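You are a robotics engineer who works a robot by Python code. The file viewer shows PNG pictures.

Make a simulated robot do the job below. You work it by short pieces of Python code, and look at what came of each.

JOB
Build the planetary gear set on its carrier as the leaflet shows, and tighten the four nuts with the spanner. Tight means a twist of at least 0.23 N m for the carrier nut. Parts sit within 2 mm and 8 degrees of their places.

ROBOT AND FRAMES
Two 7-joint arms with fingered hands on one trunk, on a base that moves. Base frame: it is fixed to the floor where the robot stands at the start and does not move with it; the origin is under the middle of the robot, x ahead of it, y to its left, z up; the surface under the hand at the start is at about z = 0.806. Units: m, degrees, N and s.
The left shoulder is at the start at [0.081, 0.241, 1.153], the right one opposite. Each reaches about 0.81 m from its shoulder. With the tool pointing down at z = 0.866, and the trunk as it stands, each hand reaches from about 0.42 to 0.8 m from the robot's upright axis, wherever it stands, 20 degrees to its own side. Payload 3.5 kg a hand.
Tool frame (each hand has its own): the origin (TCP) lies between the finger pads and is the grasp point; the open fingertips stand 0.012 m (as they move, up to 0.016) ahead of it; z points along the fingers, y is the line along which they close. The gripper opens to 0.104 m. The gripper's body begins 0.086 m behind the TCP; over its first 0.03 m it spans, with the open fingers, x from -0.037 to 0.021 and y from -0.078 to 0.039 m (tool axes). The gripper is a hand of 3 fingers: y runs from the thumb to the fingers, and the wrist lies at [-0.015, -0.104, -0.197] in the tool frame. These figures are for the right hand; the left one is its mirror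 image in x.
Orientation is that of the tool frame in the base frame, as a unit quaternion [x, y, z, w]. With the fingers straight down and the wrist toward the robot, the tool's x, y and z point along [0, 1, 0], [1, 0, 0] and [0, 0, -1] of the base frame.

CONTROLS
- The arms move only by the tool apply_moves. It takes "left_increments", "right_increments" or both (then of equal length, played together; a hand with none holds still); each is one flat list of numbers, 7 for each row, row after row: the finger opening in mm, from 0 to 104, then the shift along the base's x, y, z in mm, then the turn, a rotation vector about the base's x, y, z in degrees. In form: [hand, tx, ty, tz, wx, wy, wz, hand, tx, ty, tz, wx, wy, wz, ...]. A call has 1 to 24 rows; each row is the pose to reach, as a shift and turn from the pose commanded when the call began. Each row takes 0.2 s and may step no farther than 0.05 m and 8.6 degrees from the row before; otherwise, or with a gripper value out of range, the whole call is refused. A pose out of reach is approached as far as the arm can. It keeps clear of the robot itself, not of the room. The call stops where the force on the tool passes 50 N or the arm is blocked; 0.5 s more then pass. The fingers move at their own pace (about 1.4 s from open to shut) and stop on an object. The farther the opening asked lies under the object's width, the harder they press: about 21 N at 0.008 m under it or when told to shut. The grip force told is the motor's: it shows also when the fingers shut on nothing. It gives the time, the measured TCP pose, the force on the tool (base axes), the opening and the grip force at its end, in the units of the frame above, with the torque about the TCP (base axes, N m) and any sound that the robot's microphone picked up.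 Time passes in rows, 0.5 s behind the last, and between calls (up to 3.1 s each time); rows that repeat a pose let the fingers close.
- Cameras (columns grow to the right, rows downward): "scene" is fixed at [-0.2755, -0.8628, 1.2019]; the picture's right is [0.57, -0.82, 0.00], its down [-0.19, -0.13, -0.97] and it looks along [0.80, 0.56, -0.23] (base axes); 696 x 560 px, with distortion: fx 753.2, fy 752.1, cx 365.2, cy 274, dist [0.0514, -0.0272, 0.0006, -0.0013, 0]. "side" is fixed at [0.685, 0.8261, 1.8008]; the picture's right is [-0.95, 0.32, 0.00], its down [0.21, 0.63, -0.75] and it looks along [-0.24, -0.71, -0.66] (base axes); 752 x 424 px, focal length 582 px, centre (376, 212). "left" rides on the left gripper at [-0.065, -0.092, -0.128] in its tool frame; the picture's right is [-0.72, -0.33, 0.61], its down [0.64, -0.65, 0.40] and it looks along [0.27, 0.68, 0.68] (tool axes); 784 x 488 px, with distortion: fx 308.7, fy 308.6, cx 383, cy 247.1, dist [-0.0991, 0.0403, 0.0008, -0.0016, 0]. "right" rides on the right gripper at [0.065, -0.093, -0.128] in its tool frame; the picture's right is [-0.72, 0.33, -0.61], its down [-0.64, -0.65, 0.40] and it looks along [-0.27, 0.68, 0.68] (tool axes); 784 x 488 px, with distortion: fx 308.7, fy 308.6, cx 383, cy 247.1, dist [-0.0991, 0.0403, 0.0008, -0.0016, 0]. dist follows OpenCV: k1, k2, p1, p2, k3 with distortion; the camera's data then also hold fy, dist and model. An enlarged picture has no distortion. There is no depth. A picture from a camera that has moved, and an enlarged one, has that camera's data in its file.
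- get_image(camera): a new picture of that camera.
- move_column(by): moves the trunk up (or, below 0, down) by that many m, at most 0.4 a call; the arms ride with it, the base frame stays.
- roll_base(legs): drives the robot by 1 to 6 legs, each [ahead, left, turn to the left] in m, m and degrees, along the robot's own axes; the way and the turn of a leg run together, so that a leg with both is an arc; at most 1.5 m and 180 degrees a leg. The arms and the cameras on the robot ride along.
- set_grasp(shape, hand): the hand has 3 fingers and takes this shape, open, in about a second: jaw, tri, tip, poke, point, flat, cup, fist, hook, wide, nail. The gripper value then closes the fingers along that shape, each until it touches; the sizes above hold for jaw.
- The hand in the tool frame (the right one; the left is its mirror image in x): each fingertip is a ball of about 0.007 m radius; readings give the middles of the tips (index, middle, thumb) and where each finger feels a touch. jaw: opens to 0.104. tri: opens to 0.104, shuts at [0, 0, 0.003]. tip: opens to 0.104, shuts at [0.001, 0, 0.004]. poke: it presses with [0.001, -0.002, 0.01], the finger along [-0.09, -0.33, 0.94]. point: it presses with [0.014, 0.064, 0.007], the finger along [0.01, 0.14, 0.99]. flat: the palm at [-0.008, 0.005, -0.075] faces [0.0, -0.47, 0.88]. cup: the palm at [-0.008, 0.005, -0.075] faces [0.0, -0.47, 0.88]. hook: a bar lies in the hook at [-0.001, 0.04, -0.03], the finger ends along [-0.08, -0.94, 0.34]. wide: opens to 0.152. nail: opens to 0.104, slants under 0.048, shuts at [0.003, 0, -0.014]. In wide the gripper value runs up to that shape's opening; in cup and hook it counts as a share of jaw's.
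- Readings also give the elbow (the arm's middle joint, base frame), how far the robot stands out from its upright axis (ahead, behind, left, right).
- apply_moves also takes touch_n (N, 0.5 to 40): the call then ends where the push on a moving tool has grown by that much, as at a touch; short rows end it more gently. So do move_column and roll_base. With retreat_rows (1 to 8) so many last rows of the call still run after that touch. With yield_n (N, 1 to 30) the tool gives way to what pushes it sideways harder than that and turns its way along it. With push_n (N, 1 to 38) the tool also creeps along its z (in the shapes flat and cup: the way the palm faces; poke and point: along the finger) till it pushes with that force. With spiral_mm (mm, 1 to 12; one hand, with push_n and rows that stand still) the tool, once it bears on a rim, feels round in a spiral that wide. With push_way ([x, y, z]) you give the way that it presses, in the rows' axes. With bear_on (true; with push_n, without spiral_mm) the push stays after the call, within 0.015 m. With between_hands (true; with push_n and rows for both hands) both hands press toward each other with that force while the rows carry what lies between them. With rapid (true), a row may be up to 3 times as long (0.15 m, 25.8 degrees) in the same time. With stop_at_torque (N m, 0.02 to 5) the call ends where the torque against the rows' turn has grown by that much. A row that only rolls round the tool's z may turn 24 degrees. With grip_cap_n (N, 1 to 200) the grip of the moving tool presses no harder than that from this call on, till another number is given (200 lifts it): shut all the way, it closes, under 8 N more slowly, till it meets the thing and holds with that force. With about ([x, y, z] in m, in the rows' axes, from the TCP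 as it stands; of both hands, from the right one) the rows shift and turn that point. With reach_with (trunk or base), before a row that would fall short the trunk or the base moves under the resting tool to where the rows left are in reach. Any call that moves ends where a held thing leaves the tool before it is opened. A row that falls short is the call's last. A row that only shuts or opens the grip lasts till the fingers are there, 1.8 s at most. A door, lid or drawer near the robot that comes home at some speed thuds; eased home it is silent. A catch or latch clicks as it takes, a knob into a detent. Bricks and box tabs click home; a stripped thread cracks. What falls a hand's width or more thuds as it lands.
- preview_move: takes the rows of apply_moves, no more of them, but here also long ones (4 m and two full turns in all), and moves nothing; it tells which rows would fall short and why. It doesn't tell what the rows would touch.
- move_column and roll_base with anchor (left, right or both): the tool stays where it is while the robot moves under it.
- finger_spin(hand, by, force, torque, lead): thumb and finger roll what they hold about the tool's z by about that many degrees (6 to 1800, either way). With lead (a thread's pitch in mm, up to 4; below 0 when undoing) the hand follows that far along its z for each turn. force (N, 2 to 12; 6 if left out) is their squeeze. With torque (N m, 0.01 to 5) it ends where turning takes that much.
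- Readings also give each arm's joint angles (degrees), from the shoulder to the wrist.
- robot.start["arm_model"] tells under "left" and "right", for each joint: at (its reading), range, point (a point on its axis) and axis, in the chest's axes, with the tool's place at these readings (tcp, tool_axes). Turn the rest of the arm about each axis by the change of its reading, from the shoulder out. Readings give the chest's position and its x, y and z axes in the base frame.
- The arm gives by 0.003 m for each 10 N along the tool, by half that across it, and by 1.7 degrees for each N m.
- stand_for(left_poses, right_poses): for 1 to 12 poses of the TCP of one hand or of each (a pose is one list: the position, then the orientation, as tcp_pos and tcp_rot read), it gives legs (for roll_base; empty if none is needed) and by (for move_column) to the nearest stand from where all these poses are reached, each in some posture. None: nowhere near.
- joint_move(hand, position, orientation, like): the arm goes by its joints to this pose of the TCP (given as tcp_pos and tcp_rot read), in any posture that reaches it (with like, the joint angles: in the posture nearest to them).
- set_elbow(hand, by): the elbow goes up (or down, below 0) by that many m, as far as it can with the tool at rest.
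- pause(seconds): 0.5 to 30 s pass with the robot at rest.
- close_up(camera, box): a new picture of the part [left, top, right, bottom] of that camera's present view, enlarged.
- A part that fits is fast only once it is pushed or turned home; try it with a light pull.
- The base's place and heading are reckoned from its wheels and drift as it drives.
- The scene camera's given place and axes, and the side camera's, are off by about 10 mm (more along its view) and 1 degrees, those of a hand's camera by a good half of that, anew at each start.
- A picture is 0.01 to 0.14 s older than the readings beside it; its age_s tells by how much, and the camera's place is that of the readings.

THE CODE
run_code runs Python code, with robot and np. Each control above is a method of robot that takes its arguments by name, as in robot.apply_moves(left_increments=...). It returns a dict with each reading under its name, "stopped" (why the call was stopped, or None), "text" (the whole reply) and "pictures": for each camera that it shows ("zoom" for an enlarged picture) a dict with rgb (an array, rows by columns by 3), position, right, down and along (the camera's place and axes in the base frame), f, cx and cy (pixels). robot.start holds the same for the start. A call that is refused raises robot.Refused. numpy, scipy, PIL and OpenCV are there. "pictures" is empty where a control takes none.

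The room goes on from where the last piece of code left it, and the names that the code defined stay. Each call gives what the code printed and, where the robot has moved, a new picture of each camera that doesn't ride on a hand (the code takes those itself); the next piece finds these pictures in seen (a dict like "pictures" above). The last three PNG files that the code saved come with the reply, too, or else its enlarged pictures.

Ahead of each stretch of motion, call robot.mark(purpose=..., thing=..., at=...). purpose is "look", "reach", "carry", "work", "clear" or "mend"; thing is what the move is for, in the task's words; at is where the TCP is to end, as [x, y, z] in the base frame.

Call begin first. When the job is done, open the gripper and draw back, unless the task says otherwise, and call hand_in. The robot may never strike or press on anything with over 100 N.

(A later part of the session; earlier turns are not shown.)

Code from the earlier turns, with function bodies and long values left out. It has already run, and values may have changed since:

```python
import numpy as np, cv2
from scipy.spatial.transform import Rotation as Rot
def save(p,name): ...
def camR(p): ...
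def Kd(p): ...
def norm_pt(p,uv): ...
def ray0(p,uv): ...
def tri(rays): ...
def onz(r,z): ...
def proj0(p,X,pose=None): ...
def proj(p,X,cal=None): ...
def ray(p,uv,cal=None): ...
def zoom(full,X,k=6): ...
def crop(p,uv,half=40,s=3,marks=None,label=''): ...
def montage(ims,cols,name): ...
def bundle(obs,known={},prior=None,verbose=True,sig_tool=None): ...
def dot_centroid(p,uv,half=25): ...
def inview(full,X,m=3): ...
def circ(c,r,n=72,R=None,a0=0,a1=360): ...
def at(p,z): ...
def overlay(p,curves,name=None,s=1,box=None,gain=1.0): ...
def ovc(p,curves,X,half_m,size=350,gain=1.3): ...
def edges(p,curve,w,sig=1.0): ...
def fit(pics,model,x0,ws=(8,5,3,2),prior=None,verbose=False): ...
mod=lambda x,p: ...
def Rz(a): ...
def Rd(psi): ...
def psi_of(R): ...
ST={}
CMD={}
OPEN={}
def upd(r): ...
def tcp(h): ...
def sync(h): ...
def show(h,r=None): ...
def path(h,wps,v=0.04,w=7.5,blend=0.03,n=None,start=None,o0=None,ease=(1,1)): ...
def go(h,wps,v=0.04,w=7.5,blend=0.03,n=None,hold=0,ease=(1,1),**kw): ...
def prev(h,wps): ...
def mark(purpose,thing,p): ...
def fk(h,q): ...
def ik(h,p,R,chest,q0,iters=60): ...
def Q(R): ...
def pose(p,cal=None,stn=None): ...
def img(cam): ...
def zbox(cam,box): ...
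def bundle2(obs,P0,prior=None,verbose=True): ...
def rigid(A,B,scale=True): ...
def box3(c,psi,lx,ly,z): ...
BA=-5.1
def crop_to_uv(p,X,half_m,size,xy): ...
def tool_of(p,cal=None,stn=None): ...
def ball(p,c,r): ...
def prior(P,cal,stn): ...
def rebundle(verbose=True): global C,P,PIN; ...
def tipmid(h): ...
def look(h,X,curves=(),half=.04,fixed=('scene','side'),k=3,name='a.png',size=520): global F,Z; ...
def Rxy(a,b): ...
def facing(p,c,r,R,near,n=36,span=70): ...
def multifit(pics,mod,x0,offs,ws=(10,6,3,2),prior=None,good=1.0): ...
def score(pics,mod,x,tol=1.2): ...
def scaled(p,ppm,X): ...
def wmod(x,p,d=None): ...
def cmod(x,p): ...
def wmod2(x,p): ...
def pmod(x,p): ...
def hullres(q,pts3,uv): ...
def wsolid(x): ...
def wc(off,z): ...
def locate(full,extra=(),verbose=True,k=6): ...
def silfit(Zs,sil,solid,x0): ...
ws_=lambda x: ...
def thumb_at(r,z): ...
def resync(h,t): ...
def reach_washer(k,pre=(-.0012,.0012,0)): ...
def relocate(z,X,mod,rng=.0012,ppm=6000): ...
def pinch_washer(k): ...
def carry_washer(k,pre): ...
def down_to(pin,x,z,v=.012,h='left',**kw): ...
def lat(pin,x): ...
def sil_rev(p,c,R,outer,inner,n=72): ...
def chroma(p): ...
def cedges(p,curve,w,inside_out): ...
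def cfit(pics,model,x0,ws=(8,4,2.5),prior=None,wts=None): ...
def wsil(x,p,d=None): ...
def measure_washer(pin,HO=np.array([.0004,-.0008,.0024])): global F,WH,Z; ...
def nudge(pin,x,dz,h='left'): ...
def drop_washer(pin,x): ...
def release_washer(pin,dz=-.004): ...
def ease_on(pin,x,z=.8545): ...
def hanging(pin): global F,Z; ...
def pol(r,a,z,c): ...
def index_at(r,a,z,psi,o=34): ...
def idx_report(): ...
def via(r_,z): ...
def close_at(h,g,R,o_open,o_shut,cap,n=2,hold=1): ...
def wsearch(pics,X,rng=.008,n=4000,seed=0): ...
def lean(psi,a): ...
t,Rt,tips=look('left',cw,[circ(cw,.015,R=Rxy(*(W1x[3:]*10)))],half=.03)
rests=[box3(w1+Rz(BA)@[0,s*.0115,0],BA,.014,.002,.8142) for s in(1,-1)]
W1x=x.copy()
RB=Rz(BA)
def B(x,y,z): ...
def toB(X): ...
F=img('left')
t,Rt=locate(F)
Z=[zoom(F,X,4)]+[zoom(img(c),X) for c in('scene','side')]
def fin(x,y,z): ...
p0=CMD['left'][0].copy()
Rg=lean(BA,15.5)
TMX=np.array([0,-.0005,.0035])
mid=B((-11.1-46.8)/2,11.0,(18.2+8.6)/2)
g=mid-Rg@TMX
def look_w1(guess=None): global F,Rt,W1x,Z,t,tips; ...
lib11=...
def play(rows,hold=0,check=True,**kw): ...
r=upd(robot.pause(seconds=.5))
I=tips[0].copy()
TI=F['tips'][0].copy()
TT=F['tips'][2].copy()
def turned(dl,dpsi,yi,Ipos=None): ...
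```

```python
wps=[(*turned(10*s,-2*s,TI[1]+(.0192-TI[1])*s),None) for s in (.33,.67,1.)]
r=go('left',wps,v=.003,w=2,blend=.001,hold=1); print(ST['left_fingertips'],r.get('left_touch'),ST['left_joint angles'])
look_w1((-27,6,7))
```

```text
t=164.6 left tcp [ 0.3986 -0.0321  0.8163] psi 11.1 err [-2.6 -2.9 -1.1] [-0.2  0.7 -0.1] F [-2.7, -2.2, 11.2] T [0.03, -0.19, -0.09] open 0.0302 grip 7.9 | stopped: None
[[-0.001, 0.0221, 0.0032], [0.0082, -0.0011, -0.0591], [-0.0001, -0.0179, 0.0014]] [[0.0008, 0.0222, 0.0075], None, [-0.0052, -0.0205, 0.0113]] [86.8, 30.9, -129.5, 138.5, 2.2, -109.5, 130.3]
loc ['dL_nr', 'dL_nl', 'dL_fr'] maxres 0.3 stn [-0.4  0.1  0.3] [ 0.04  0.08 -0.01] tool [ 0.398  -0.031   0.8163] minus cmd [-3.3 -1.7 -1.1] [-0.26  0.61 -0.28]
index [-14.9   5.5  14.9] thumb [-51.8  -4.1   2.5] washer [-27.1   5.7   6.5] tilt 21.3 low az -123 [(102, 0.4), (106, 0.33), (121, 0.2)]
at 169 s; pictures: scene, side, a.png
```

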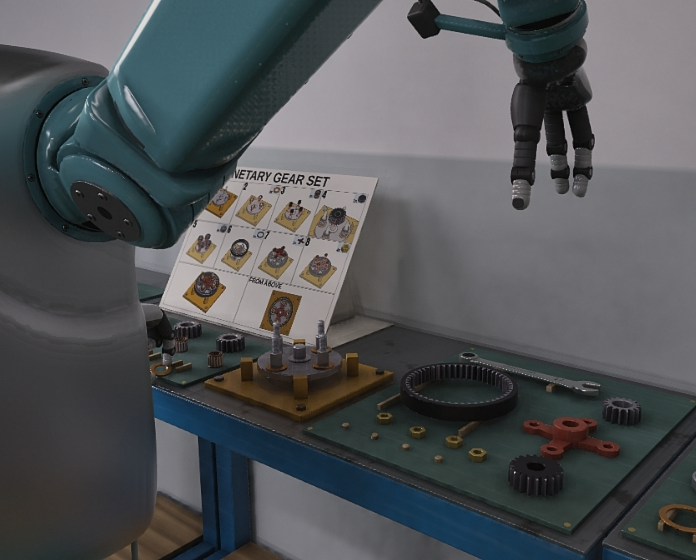

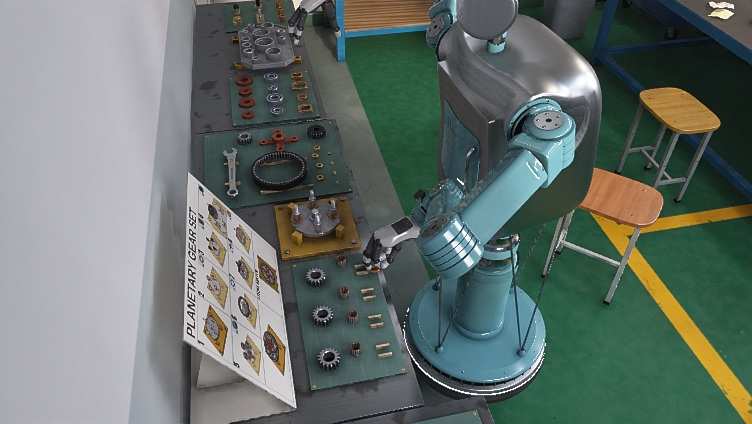

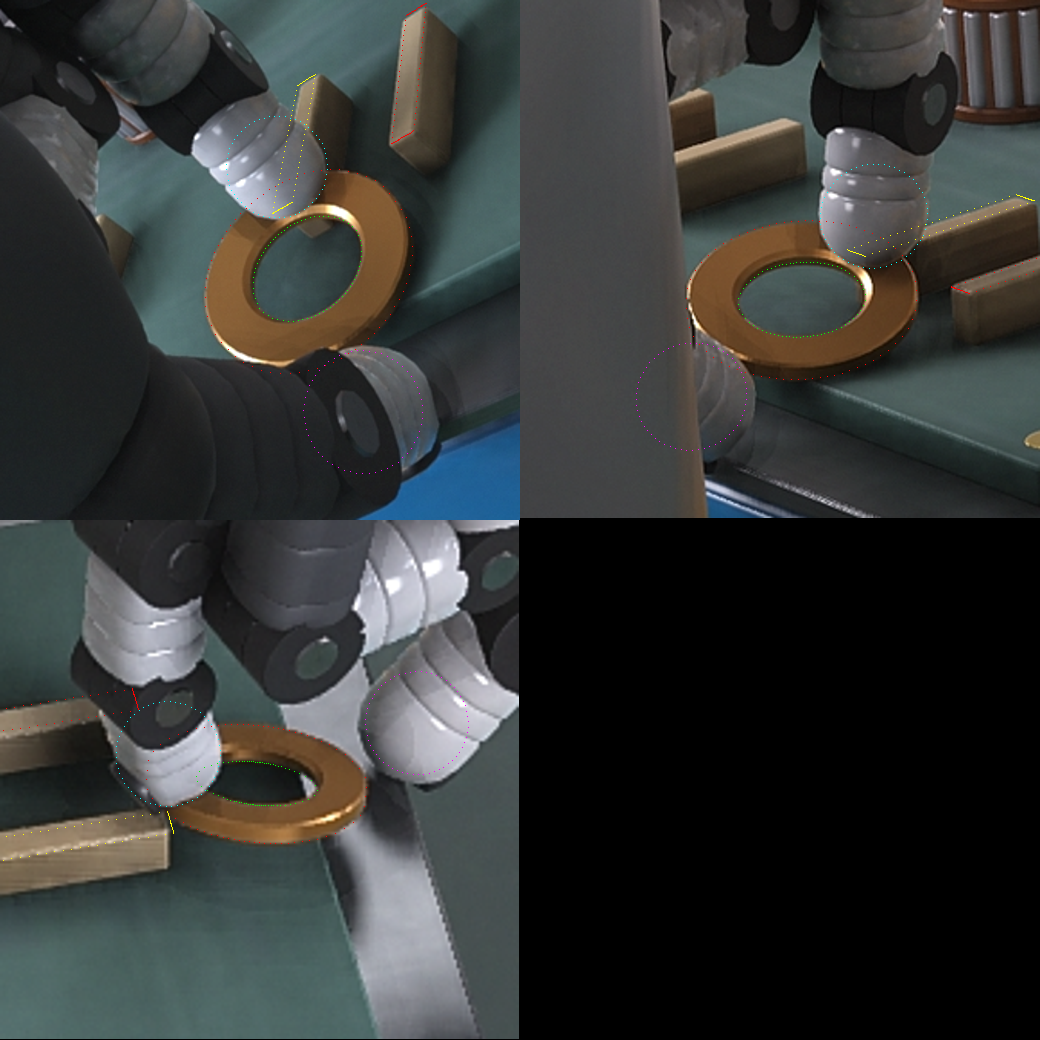

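```python
p0=CMD['left'][0].copy()
r=go('left',[(p0+RB@[.0032,.0022,.0008],None,None),(p0+RB@[.0042,.003,.003],None,None)],v=.0012,blend=.001,hold=2); print(ST['left_fingertips'],r.get('left_touch'),r.get('left_mean force'))
look_w1((-27,6,7))
```

```text
t=173.4 left tcp [ 0.4013 -0.0296  0.8179] psi 10.8 err [-4.4 -3.  -2.5] [-0.3  1.1 -0.5] F [-6.4, -4.8, 7.5] T [0.0, -0.04, -0.13] open 0.0301 grip 7.8 | stopped: None
[[-0.0002, 0.0202, 0.0031], [0.0082, -0.0011, -0.0591], [-0.001, -0.0206, 0.0019]] [[0.0005, 0.0191, 0.0085], None, [-0.0042, -0.0224, 0.0107]] [-6.28, -4.55, 8.01]
loc ['dL_nr', 'dL_nl', 'dL_fr'] maxres 0.1 stn [-1.1  0.4  0.2] [ 0.04 -0.04 -0.04] tool [ 0.4005 -0.0295  0.8175] minus cmd [-5.2 -2.9 -2.9] [-0.31  1.25 -0.51]
index [-14.4   7.5  15.3] thumb [-51.5  -3.9   2.5] washer [-27.2   6.    6.2] tilt 19.7 low az -134 [(103, 0.41), (108, 0.32), (122, 0.16)]
at 178 s; pictures: scene, side, a.png
```

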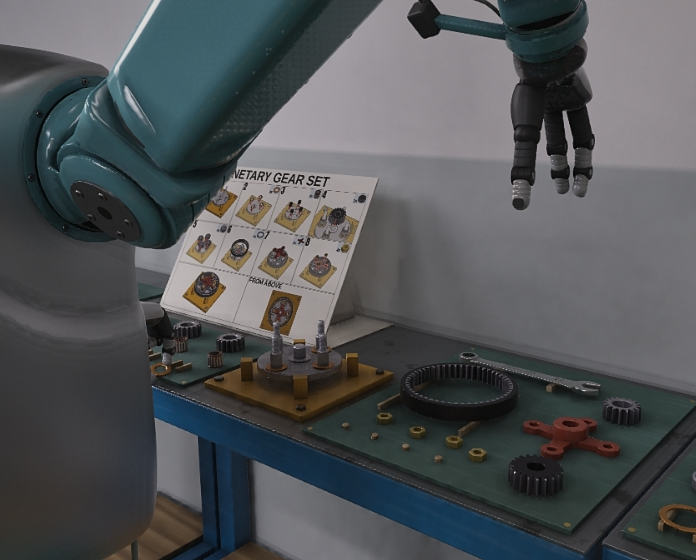

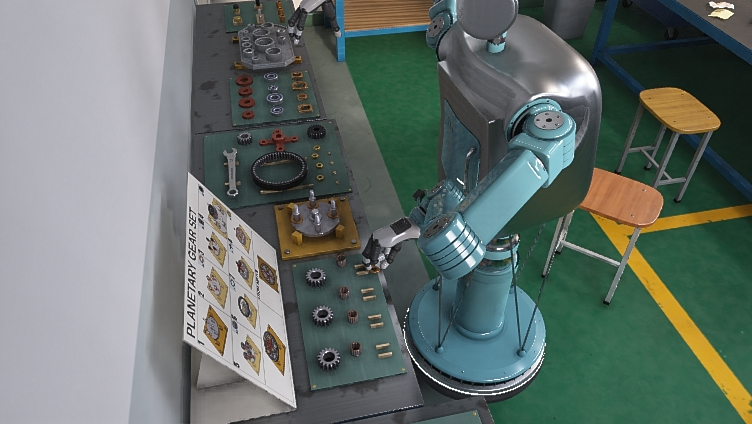

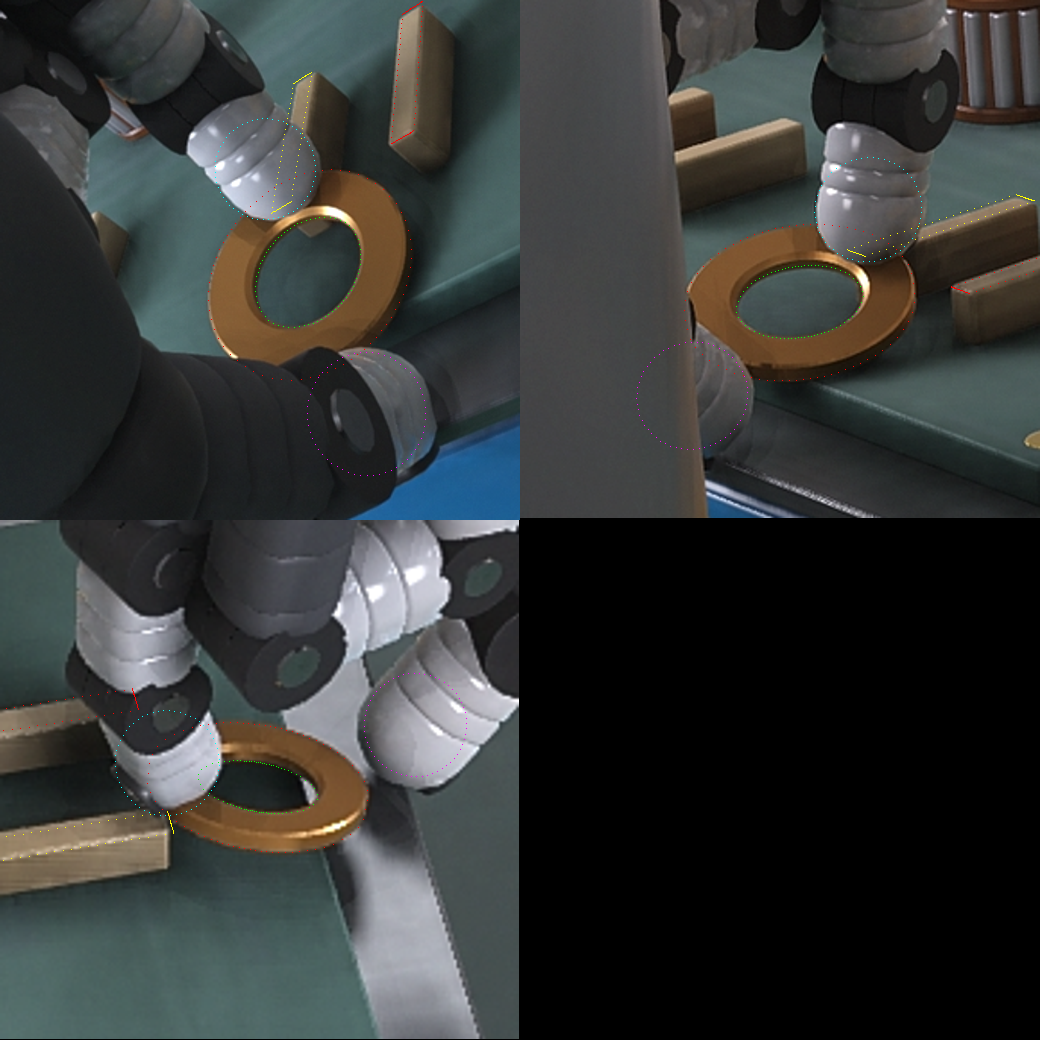

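```python
p0,Rc=CMD['left']; ax=Rt[:,0]*np.sign((Rot.from_rotvec(.1*Rt[:,0]).as_matrix()@Rt)[2,1]-Rt[2,1])
dR=Rot.from_rotvec(-np.radians(2.8)*ax).as_matrix(); arm=t-tips[0]
r=go('left',[(p0+dR@arm-arm+RB@[-.0005,-.0008,.0003],dR@Rc,None)],n=5,hold=2); print(ST['left_fingertips'],r.get('left_touch'),r.get('left_mean force'))
look_w1((-26,6,6.5))
```

```text
t=181.4 left tcp [ 0.4038 -0.028   0.8173] psi 11.0 err [-1.2 -0.6 -4.4] [-0.3  1.  -0.1] F [-1.1, 0.1, 6.6] T [0.01, -0.08, -0.04] open 0.0257 grip 8.4 | stopped: None
[[-0.0009, 0.0174, 0.0033], [0.0082, -0.0011, -0.0591], [-0.0011, -0.0117, 0.0012]] [[-0.0007, 0.0167, 0.0081], None, [-0.0009, -0.0106, 0.0091]] [-0.76, -0.51, 6.99]
loc ['dL_nr', 'dL_nl', 'dL_fr'] maxres 0.2 stn [-1.3  0.3  0.1] [ 0.09  0.06 -0.  ] tool [ 0.4026 -0.0278  0.819 ] minus cmd [-2.4 -0.4 -2.7] [-0.29  0.93 -0.22]
index [-14.7   8.   14.9] thumb [-41.9   0.    8.1] washer [-27.2   6.5   4.6] tilt 20.2 low az 177 [(63, 0.64), (82, 0.34), (108, 0.27)]
at 181 s; pictures: scene, side, a.png
```

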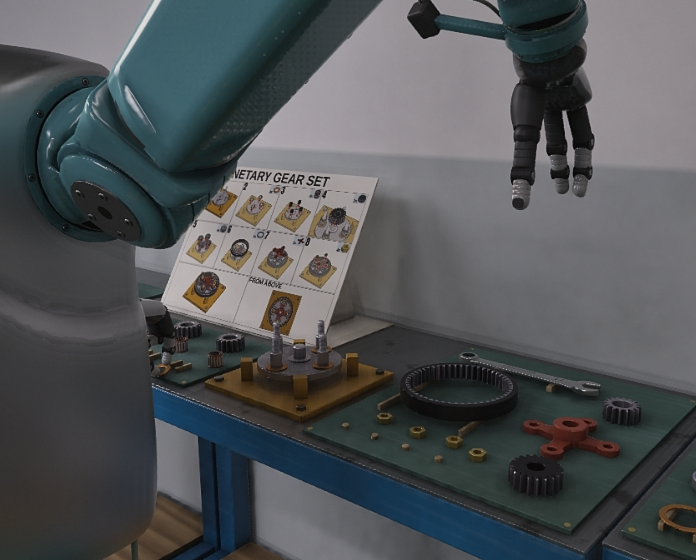

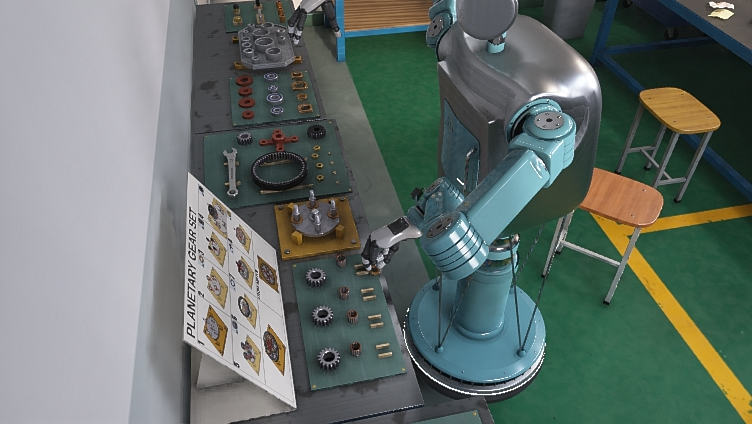

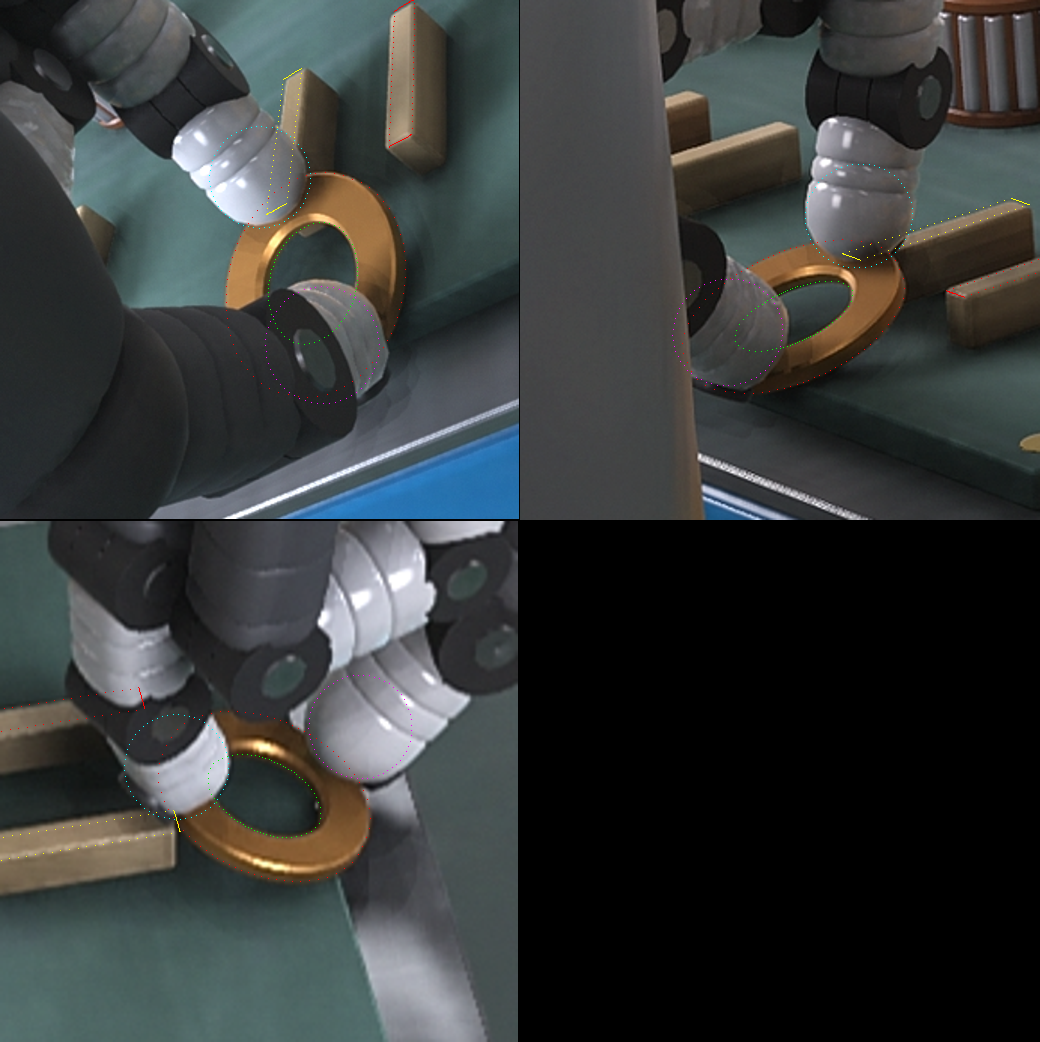

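```python
p0=CMD['left'][0].copy()
rows=np.vstack([np.array([[23,0,0,0,0,0,0.]]*2),path('left',[(p0+RB@[.0005,0,.007],None,None),(p0+RB@[.003,0,.022],None,None)],v=.003,blend=.002)])
r=play({'left':rows},grip_cap_n=1); print(ST['left_fingertips'],r.get('left_touch'))
look_w1((-27,6.5,4))
```

```text
t=183.3 left tcp [ 0.4044 -0.0285  0.8224] psi 11.1 err [ -3.5  -0.9 -21.3] [-0.2  1.2 -0. ] F [0.0, 0.2, 0.3] T [0.0, 0.01, 0.04] open 0.0238 grip 0.1 | stopped: stopped in row 8 (left hand): the held thing left the tool; the commanded pose is now the measured one
    ['stopped in row 8 (left hand): the held thing left the tool; the commanded pose is now the measured one']
[[-0.0004, 0.0187, 0.0037], [0.0096, -0.0035, -0.0478], [-0.0002, -0.02, 0.0027]] None
loc ['dL_nr', 'dL_nl', 'dL_fr'] maxres 0.2 stn [-1.8  0.2  0.9] [ 0.02 -0.02  0.  ] tool [ 0.4037 -0.0272  0.8221] minus cmd [-0.7  1.3 -0.3] [ 0.02  0.16 -0.02]
index [-12.4   9.6  17.8] thumb [-48.3  -0.6   7.5] washer [-28.7   7.    1.5] tilt 1.0 low az 168 [(88, 0.29), (100, 0.3), (134, 0.34)]
at 183 s; pictures: scene, side, a.png
```

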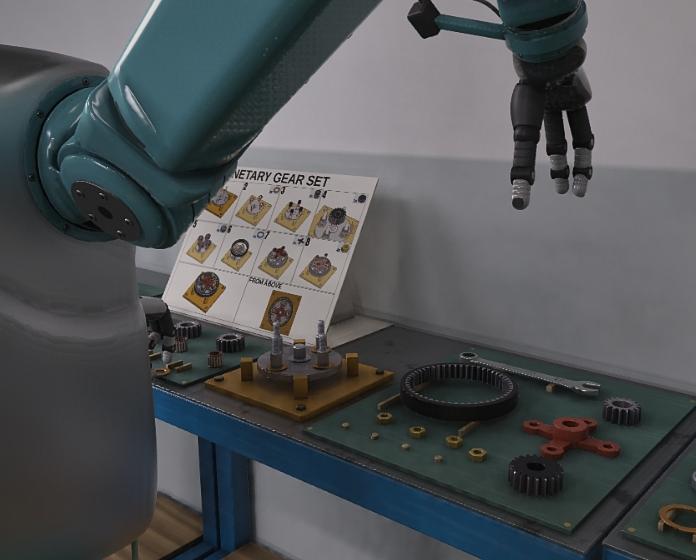

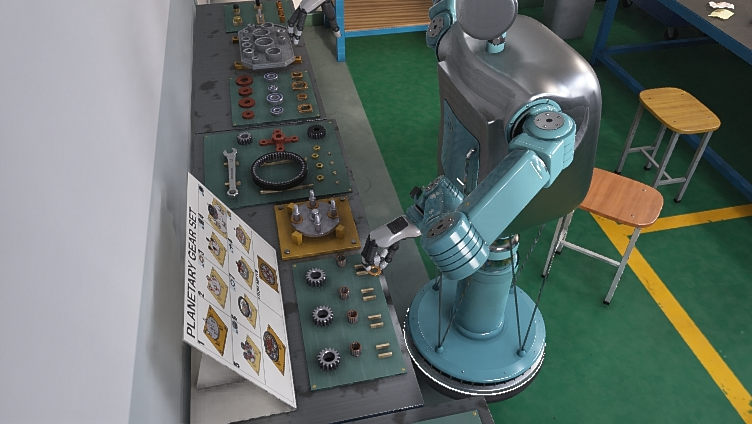

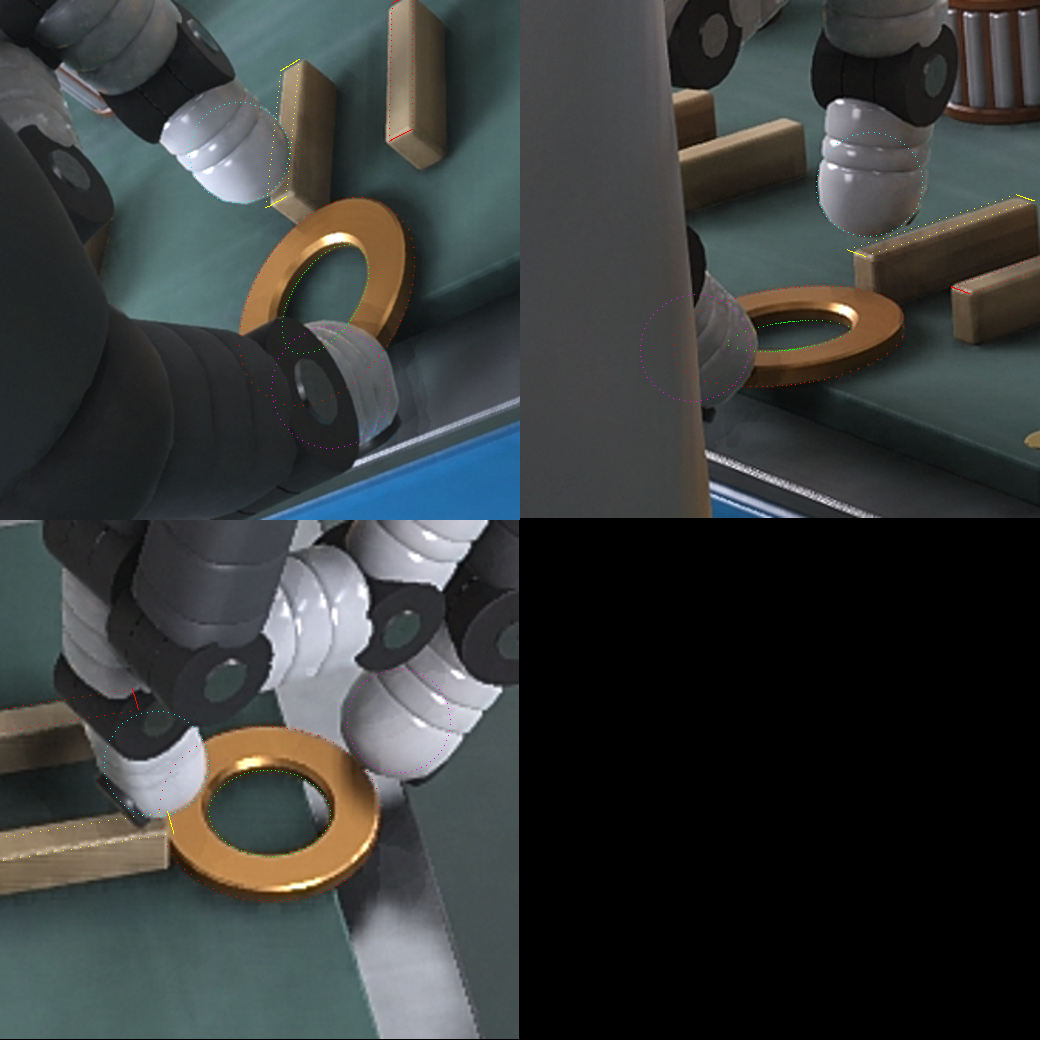

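```python
CMD['left']=(t.copy(),Rt.copy()); OPEN['left']=23; cw=at(W1x[:3],.8077); psi=-95; p0=t.copy()
NM=np.array([-.0016,-.0008,-.0146]); g=at(cw,.8062+.008)-Rd(psi)@NM
mark('mend','washer on the mat',g)
go('left',[(p0+[0,0,.022],None,30),(at(g,.846),psi,40)],w=8,blend=.01,grip_cap_n=200)
r=upd(robot.set_grasp(shape='nail',hand='left')); OPEN['left']=104
go('left',[(at(g,.842),psi,40)],n=1,hold=2)
go('left',[(g+[0,0,.005],psi,40)],v=.015)
look_w1((-28.7,7,1.5)); print(F['tips'])
```

```text
Traceback (most recent call last):
  File "code91", line 5, in <module>
    go('left',[(p0+[0,0,.022],None,30),(at(g,.846),psi,40)],w=8,blend=.01,grip_cap_n=200)
    ~~^^^^^^^^^^^^^^^^^^^^^^^^^^^^^^^^^^^^^^^^^^^^^^^^^^^^^^^^^^^^^^^^^^^^^^^^^^^^^^^^^^^
RuntimeError: PREVIEW: left hand would fall short: row 4, 5, 6 (row 4: joint 4 at its end (1 is at the shoulder); short by 0.001 m and 7.0 degrees; another posture of the arm reaches the last pose; with reach_with the robot looks for a place from which the rows are in reach)
left fingertips at the last pose, as now bent (base frame): [[0.407, -0.045, 0.842], [0.418, -0.023, 0.894], [0.41, -0.006, 0.843]]
at 183 s; pictures: scene, side
```

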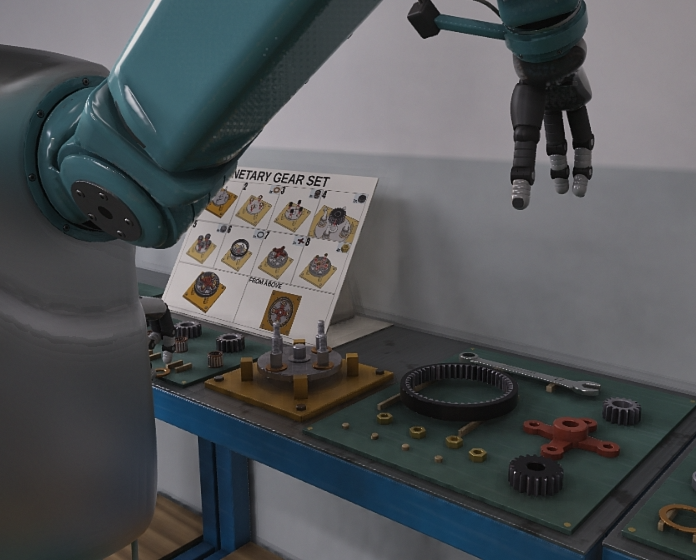

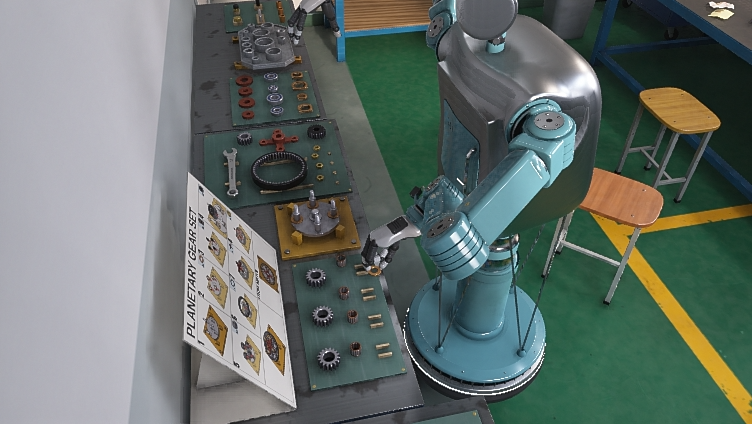

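```python
go('left',[(p0+[.002,0,.016],lean(11,12),28),(at(g,.846)+[.012,0,0],5,34),(at(g,.846)+[.008,0,0],-45,40),(at(g,.846),psi,40)],w=8,blend=.01,grip_cap_n=200)
r=upd(robot.set_grasp(shape='nail',hand='left')); OPEN['left']=104
go('left',[(at(g,.842),psi,40)],n=1,hold=2)
go('left',[(g+[0,0,.005],psi,40)],v=.015)
look_w1((-28.7,7,1.5)); print(F['tips'])
```

```text
t=187.3 left tcp [ 0.4082 -0.0258  0.846 ] psi -94.9 err [0.7 0.3 0. ] [-0.2 -0.1  0.1] F [-0.6, -0.4, 0.5] T [-0.01, 0.02, 0.01] open 0.0398 grip 0.2 | stopped: None
t=189.8 left tcp [ 0.409  -0.0258  0.841 ] psi -94.9 err [ 1.5  0.3 -1. ] [-0.2  0.   0.1] F [0.7, -0.4, 0.8] T [-0.03, 0.01, -0.02] open 0.0462 grip 0.1 | stopped: None
t=191.1 left tcp [ 0.4084 -0.0272  0.8053] psi -94.9 err [ 0.9 -1.1  0.7] [-0.2  0.1  0.1] F [-0.2, -0.4, 0.5] T [-0.02, 0.01, 0.02] open 0.0402 grip 0.1 | stopped: None
loc ['dL_fr', 'N', 'R'] maxres 1.0 stn [-0.7 -2.7 -0.5] [ 0.06  0.04 -0.01] tool [ 0.4072 -0.0266  0.805 ] minus cmd [-0.2 -0.5  0.4] [-0.09  0.05 -0.  ]
index [-28.4 -21.3  12. ] thumb [-28.3  32.9  13.9] washer [-28.1   7.3   1.2] tilt 1.1 low az 165 [(137, 0.22), (106, 0.24), (42, 0.85)]
[[-0.0012  0.0269 -0.0131]
 [ 0.0087 -0.004  -0.0476]
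 [-0.001  -0.0273 -0.0151]]
at 191 s; pictures: scene, side, a.png
```

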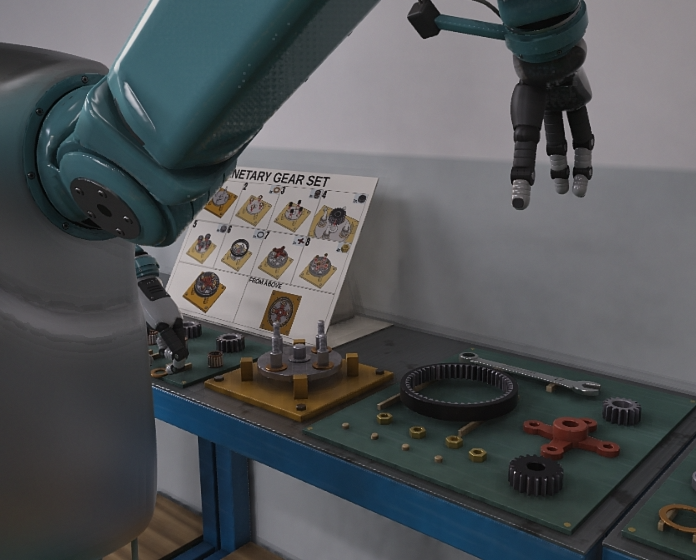

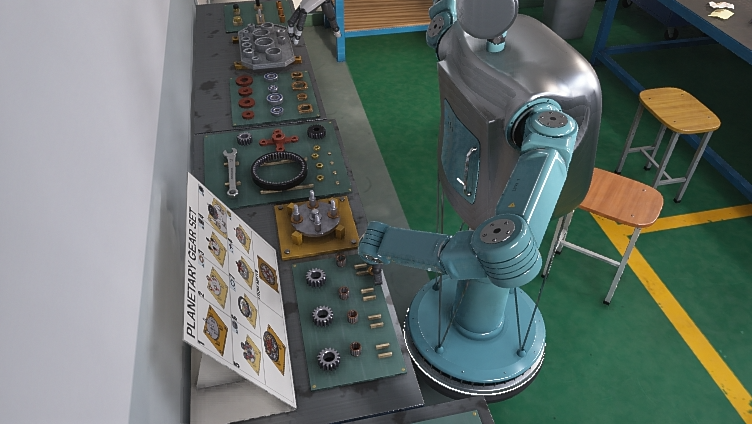

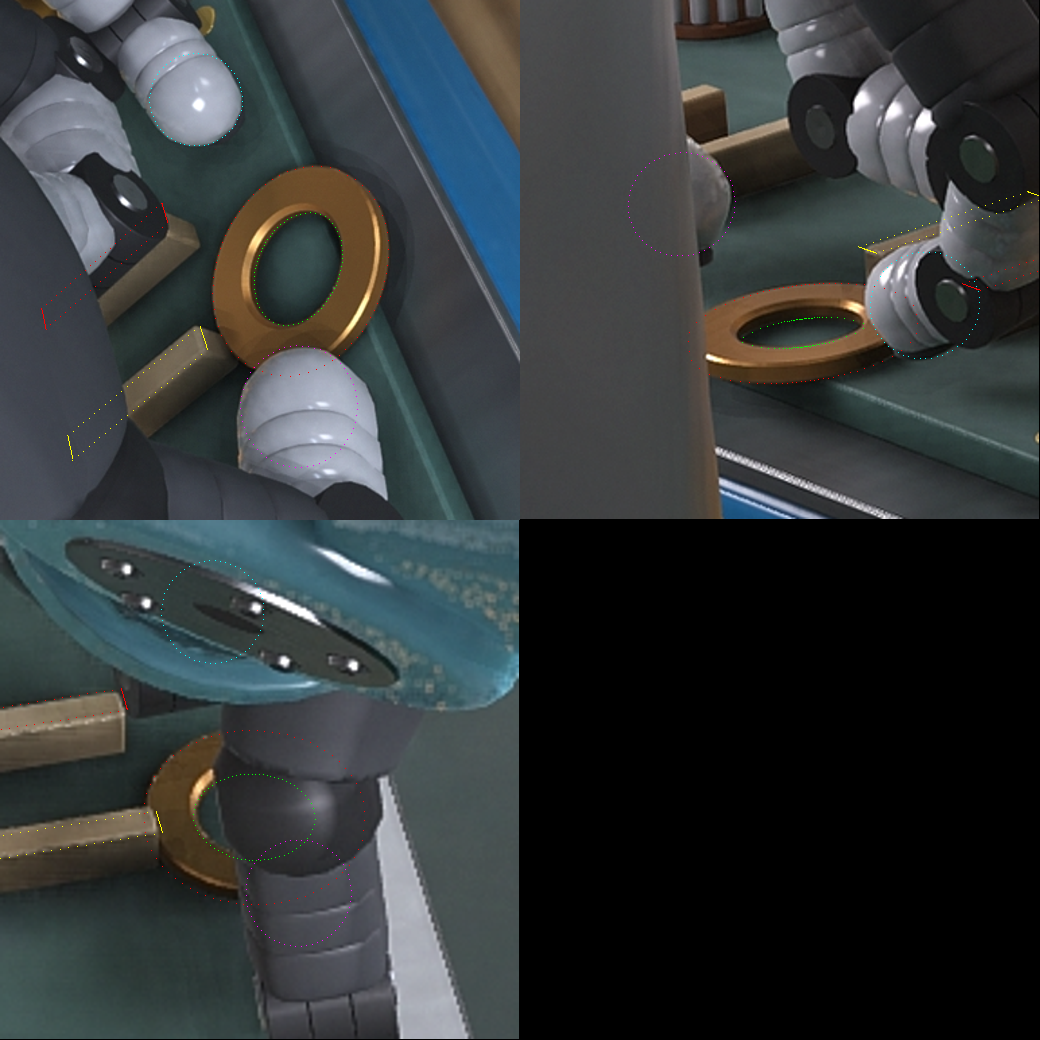

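```python
import inspect, glob
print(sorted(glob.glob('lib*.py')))
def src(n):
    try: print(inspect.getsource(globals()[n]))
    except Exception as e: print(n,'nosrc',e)
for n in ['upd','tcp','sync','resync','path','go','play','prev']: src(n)
```

```text
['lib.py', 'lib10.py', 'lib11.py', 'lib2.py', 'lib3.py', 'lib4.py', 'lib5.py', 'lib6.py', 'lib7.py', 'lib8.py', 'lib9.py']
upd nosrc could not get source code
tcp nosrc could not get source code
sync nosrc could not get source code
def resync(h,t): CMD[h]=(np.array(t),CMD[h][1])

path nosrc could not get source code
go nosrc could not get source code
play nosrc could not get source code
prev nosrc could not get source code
at 191 s; pictures: none, as the robot has not moved
```

```python
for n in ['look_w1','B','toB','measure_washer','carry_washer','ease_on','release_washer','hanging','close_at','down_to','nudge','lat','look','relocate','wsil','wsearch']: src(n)
L=img('left'); save(L,'a.png'); S=img('side'); save(S,'b.png'); Sc=img('scene'); save(Sc,'c.png')
print(t, CMD['left'][0], OPEN)
```

```text
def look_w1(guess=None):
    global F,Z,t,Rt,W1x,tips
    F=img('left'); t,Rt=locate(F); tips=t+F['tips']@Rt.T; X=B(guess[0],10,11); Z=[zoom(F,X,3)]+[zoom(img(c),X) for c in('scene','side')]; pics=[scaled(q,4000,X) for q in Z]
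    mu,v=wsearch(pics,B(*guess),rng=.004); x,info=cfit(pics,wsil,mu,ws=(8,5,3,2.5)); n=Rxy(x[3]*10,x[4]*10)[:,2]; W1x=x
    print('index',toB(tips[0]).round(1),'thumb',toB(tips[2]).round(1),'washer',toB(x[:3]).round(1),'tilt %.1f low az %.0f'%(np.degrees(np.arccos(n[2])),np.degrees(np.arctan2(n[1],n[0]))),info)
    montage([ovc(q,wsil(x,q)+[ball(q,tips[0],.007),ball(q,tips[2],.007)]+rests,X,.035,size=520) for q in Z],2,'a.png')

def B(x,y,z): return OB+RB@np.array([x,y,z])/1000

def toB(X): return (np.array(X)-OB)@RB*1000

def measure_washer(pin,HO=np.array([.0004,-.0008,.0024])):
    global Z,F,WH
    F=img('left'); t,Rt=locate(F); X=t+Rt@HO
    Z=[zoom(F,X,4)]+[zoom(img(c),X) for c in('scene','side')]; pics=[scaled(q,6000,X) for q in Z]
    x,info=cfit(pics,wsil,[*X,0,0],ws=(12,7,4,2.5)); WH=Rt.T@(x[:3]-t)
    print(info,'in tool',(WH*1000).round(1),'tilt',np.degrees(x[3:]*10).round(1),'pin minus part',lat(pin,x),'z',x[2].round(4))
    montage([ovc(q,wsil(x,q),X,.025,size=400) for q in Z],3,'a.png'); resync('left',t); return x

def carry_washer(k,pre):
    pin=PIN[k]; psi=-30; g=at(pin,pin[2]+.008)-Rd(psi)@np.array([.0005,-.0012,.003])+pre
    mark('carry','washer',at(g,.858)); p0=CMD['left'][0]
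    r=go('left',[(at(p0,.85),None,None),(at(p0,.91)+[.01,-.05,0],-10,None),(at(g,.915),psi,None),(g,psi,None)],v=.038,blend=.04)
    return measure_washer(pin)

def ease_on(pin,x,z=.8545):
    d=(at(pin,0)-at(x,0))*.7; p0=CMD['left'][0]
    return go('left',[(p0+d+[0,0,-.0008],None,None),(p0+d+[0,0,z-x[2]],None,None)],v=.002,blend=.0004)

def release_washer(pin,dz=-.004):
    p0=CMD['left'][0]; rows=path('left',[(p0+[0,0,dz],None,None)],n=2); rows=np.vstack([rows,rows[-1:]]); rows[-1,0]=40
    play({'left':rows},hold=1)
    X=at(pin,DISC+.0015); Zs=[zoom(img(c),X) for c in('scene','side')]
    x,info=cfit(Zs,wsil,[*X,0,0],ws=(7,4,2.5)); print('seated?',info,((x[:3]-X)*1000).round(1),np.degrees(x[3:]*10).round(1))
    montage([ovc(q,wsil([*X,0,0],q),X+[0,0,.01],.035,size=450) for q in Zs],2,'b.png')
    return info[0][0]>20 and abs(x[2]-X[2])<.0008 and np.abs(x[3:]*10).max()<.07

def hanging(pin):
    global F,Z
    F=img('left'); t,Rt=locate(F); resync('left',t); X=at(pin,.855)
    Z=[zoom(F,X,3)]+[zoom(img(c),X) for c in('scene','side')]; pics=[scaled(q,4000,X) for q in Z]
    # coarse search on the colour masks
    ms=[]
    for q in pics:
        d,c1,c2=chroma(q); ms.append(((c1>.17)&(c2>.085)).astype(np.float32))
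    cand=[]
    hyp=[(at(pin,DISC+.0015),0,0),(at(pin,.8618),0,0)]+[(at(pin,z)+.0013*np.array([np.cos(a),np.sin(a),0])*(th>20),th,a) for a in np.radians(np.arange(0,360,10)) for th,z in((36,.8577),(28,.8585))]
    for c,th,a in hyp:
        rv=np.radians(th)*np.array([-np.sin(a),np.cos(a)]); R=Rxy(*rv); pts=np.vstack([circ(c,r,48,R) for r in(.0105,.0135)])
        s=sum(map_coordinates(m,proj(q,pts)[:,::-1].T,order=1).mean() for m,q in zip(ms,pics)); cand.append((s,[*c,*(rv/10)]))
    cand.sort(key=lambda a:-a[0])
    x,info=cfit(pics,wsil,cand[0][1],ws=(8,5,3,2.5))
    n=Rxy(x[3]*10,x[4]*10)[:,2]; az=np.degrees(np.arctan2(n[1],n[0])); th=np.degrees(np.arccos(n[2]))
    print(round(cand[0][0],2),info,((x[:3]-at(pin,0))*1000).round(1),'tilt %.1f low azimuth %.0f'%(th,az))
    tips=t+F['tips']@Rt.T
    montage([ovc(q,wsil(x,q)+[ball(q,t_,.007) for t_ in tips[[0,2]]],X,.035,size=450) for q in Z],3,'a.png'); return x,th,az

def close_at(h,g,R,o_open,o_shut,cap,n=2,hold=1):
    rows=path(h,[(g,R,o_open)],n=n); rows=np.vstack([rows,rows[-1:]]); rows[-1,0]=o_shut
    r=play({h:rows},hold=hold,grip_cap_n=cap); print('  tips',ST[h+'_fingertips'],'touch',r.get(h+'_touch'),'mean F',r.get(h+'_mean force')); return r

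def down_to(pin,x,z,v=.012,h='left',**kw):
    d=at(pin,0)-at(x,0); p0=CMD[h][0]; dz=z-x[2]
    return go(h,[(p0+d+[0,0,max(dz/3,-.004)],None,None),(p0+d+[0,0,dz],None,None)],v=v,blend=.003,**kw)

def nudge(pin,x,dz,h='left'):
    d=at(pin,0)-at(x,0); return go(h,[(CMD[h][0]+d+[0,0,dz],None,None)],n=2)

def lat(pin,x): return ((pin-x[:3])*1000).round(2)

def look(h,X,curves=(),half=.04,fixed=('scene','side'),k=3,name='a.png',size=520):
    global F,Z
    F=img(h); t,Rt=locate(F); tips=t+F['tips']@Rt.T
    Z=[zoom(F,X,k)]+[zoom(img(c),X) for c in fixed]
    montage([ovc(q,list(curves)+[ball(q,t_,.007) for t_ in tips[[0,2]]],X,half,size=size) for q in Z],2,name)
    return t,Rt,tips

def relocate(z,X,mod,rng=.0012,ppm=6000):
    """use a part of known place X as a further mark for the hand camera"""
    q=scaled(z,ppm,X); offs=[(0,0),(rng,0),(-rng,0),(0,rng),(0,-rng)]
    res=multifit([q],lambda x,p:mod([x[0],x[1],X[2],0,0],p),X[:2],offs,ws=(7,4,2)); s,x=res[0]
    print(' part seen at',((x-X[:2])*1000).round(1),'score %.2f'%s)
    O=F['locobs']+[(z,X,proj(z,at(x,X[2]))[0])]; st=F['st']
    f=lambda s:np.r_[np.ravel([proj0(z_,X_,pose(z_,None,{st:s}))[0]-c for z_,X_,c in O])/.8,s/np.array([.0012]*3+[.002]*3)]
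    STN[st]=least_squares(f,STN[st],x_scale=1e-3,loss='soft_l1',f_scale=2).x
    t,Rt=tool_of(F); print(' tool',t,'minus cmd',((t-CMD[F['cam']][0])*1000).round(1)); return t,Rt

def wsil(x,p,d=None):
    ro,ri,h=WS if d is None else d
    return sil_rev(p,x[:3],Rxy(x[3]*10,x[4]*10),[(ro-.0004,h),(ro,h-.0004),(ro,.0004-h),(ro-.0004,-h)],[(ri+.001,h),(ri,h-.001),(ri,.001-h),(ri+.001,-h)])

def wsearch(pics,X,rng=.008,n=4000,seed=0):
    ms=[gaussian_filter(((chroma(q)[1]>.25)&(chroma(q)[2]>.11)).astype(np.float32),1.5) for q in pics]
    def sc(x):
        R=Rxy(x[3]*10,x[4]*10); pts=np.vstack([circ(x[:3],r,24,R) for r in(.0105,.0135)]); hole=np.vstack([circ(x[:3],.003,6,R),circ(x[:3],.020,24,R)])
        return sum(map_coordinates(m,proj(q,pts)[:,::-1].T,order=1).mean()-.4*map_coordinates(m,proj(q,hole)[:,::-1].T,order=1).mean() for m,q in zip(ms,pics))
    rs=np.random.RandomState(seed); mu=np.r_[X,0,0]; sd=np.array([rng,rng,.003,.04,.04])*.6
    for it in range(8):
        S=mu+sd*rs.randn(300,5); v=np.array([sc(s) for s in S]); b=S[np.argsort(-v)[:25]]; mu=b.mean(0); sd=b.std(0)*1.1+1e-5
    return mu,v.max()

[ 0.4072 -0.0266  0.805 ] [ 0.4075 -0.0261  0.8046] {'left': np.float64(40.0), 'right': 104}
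at 191 s; pictures: a.png, b.png, c.png
```

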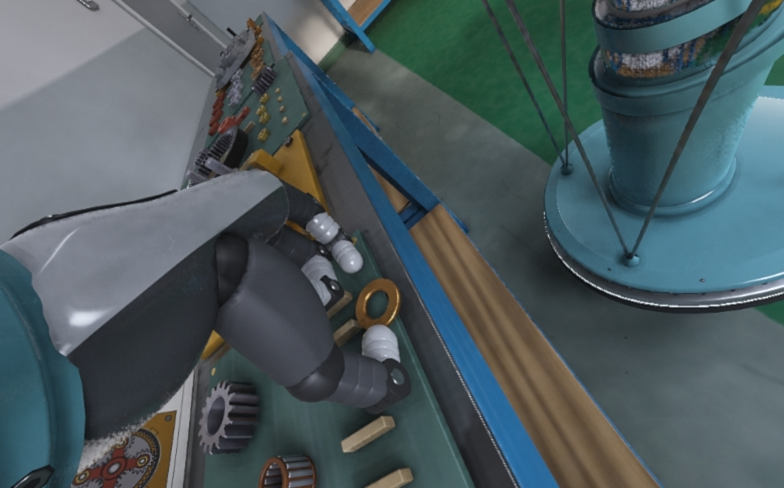

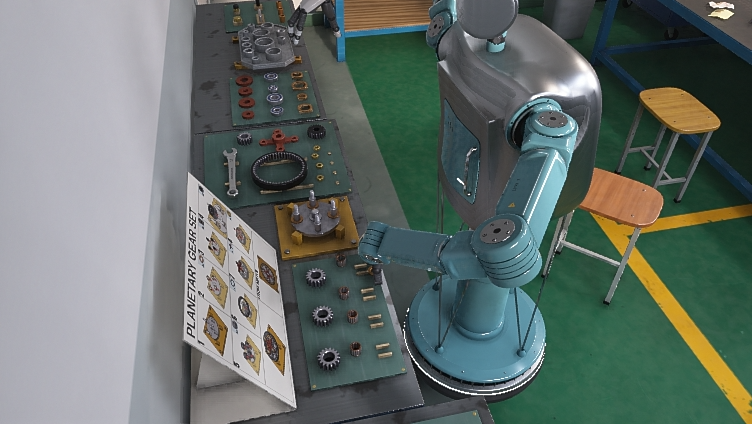

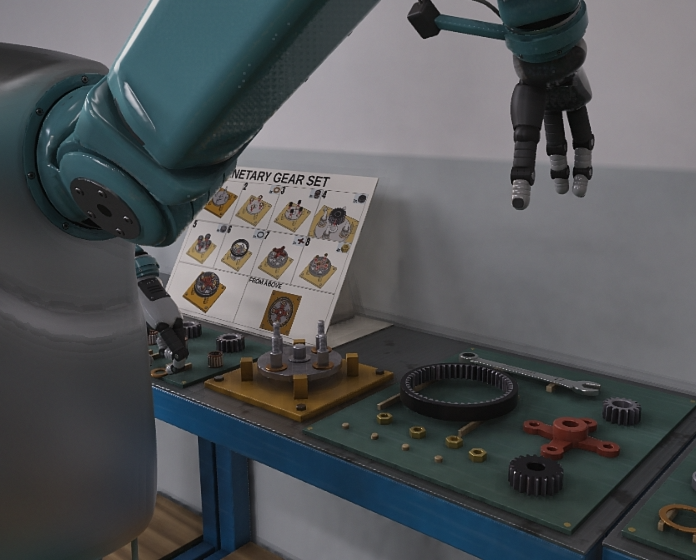

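```python
resync('left',t)
g=CMD['left'][0]+RB@np.array([0,.0012,-.003])
mark('reach','washer',g-[0,0,.002])
r=go('left',[(g,None,None)],n=2,hold=3,push_n=3,push_way=[0,0,-1],grip_cap_n=5)
print(r['text'])
look_w1((-28.3,7.2,1.5))
```

```text
t=192.5 left tcp [ 0.4089 -0.0246  0.7992] psi -94.9 err [ 1.6  0.8 -2.8] [-0.2  0.   0.1] F [1.0, 0.2, 4.0] T [0.01, 0.04, -0.03] open 0.0411 grip 0.1 | stopped: None
clock: 192.5
left_tcp_pos: [0.4089, -0.0246, 0.7992]
left_tcp_rot: [0.999, -0.043, 0.0, 0.002]
left_wrist_force: [1.0, 0.2, 4.0]
left_mean force: [-0.03, -0.02, 2.65]
left_ft_torque: [0.01, 0.04, -0.03]
left_opening: 0.0411
left_finger_force: 0.1
left_shape: nail
left_fingertips: [[-0.0016, 0.0271, -0.0144], [0.0087, -0.004, -0.0476], [-0.001, -0.0273, -0.0151]]
left_touch: [[-0.0056, 0.0235, -0.0069], -, [0.0013, -0.0247, -0.0075]]
left_joint angles: [95.8, 52.5, -116.0, 108.5, 112.9, -36.9, -59.2]
left_elbow: [0.2865, 0.2771, 1.1281]
right_tcp_pos: [0.3857, -0.6048, 1.1109]
right_tcp_rot: [0.706, 0.708, 0.0, 0.0]
right_wrist_force: [0.3, 0.1, 0.3]
right_mean force: [0.05, 0.19, 0.23]
right_ft_torque: [0.0, 0.02, -0.04]
right_opening: 0.1034
right_finger_force: 0.0
right_shape: jaw
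right_fingertips: [[0.0063, 0.0586, 0.0035], [-0.011, 0.0589, 0.0042], [0.0004, -0.0588, 0.0019]]
right_joint angles: [44.9, 125.5, -21.9, 125.6, 110.4, -52.4, 22.1]
right_elbow: [0.009, -0.6808, 1.3047]
left joints allow a turn about the tool's z of: [160.0, -10.0]
trunk travel left (down, up): [-0.249, 0.505]
robot x, y, heading: [0.002, -0.19, 0.2]
stands out: [0.487, 0.24, 0.538, 0.566]
chest position: [0.062, -0.1885, 1.1567]
chest axes: [[0.9854, 0.0029, -0.17], [-0.003, 1.0, 0.0], [0.17, 0.0005, 0.9855]]
loc ['dL_fr', 'N', 'R'] maxres 0.3 stn [-0.9 -2.1  0.2] [ 0.05 -0.06 -0.09] tool [ 0.4074 -0.0255  0.7987] minus cmd [-1.5 -0.9 -0.5] [ 0.12 -0.03  0.08]
index [-28.7 -20.3   7. ] thumb [-28.3  34.1   7.6] washer [-28.3   7.1   1.4] tilt 1.0 low az 171 [(140, 0.2), (106, 0.26), (35, 0.59)]
at 193 s; pictures: scene, side, a.png
```

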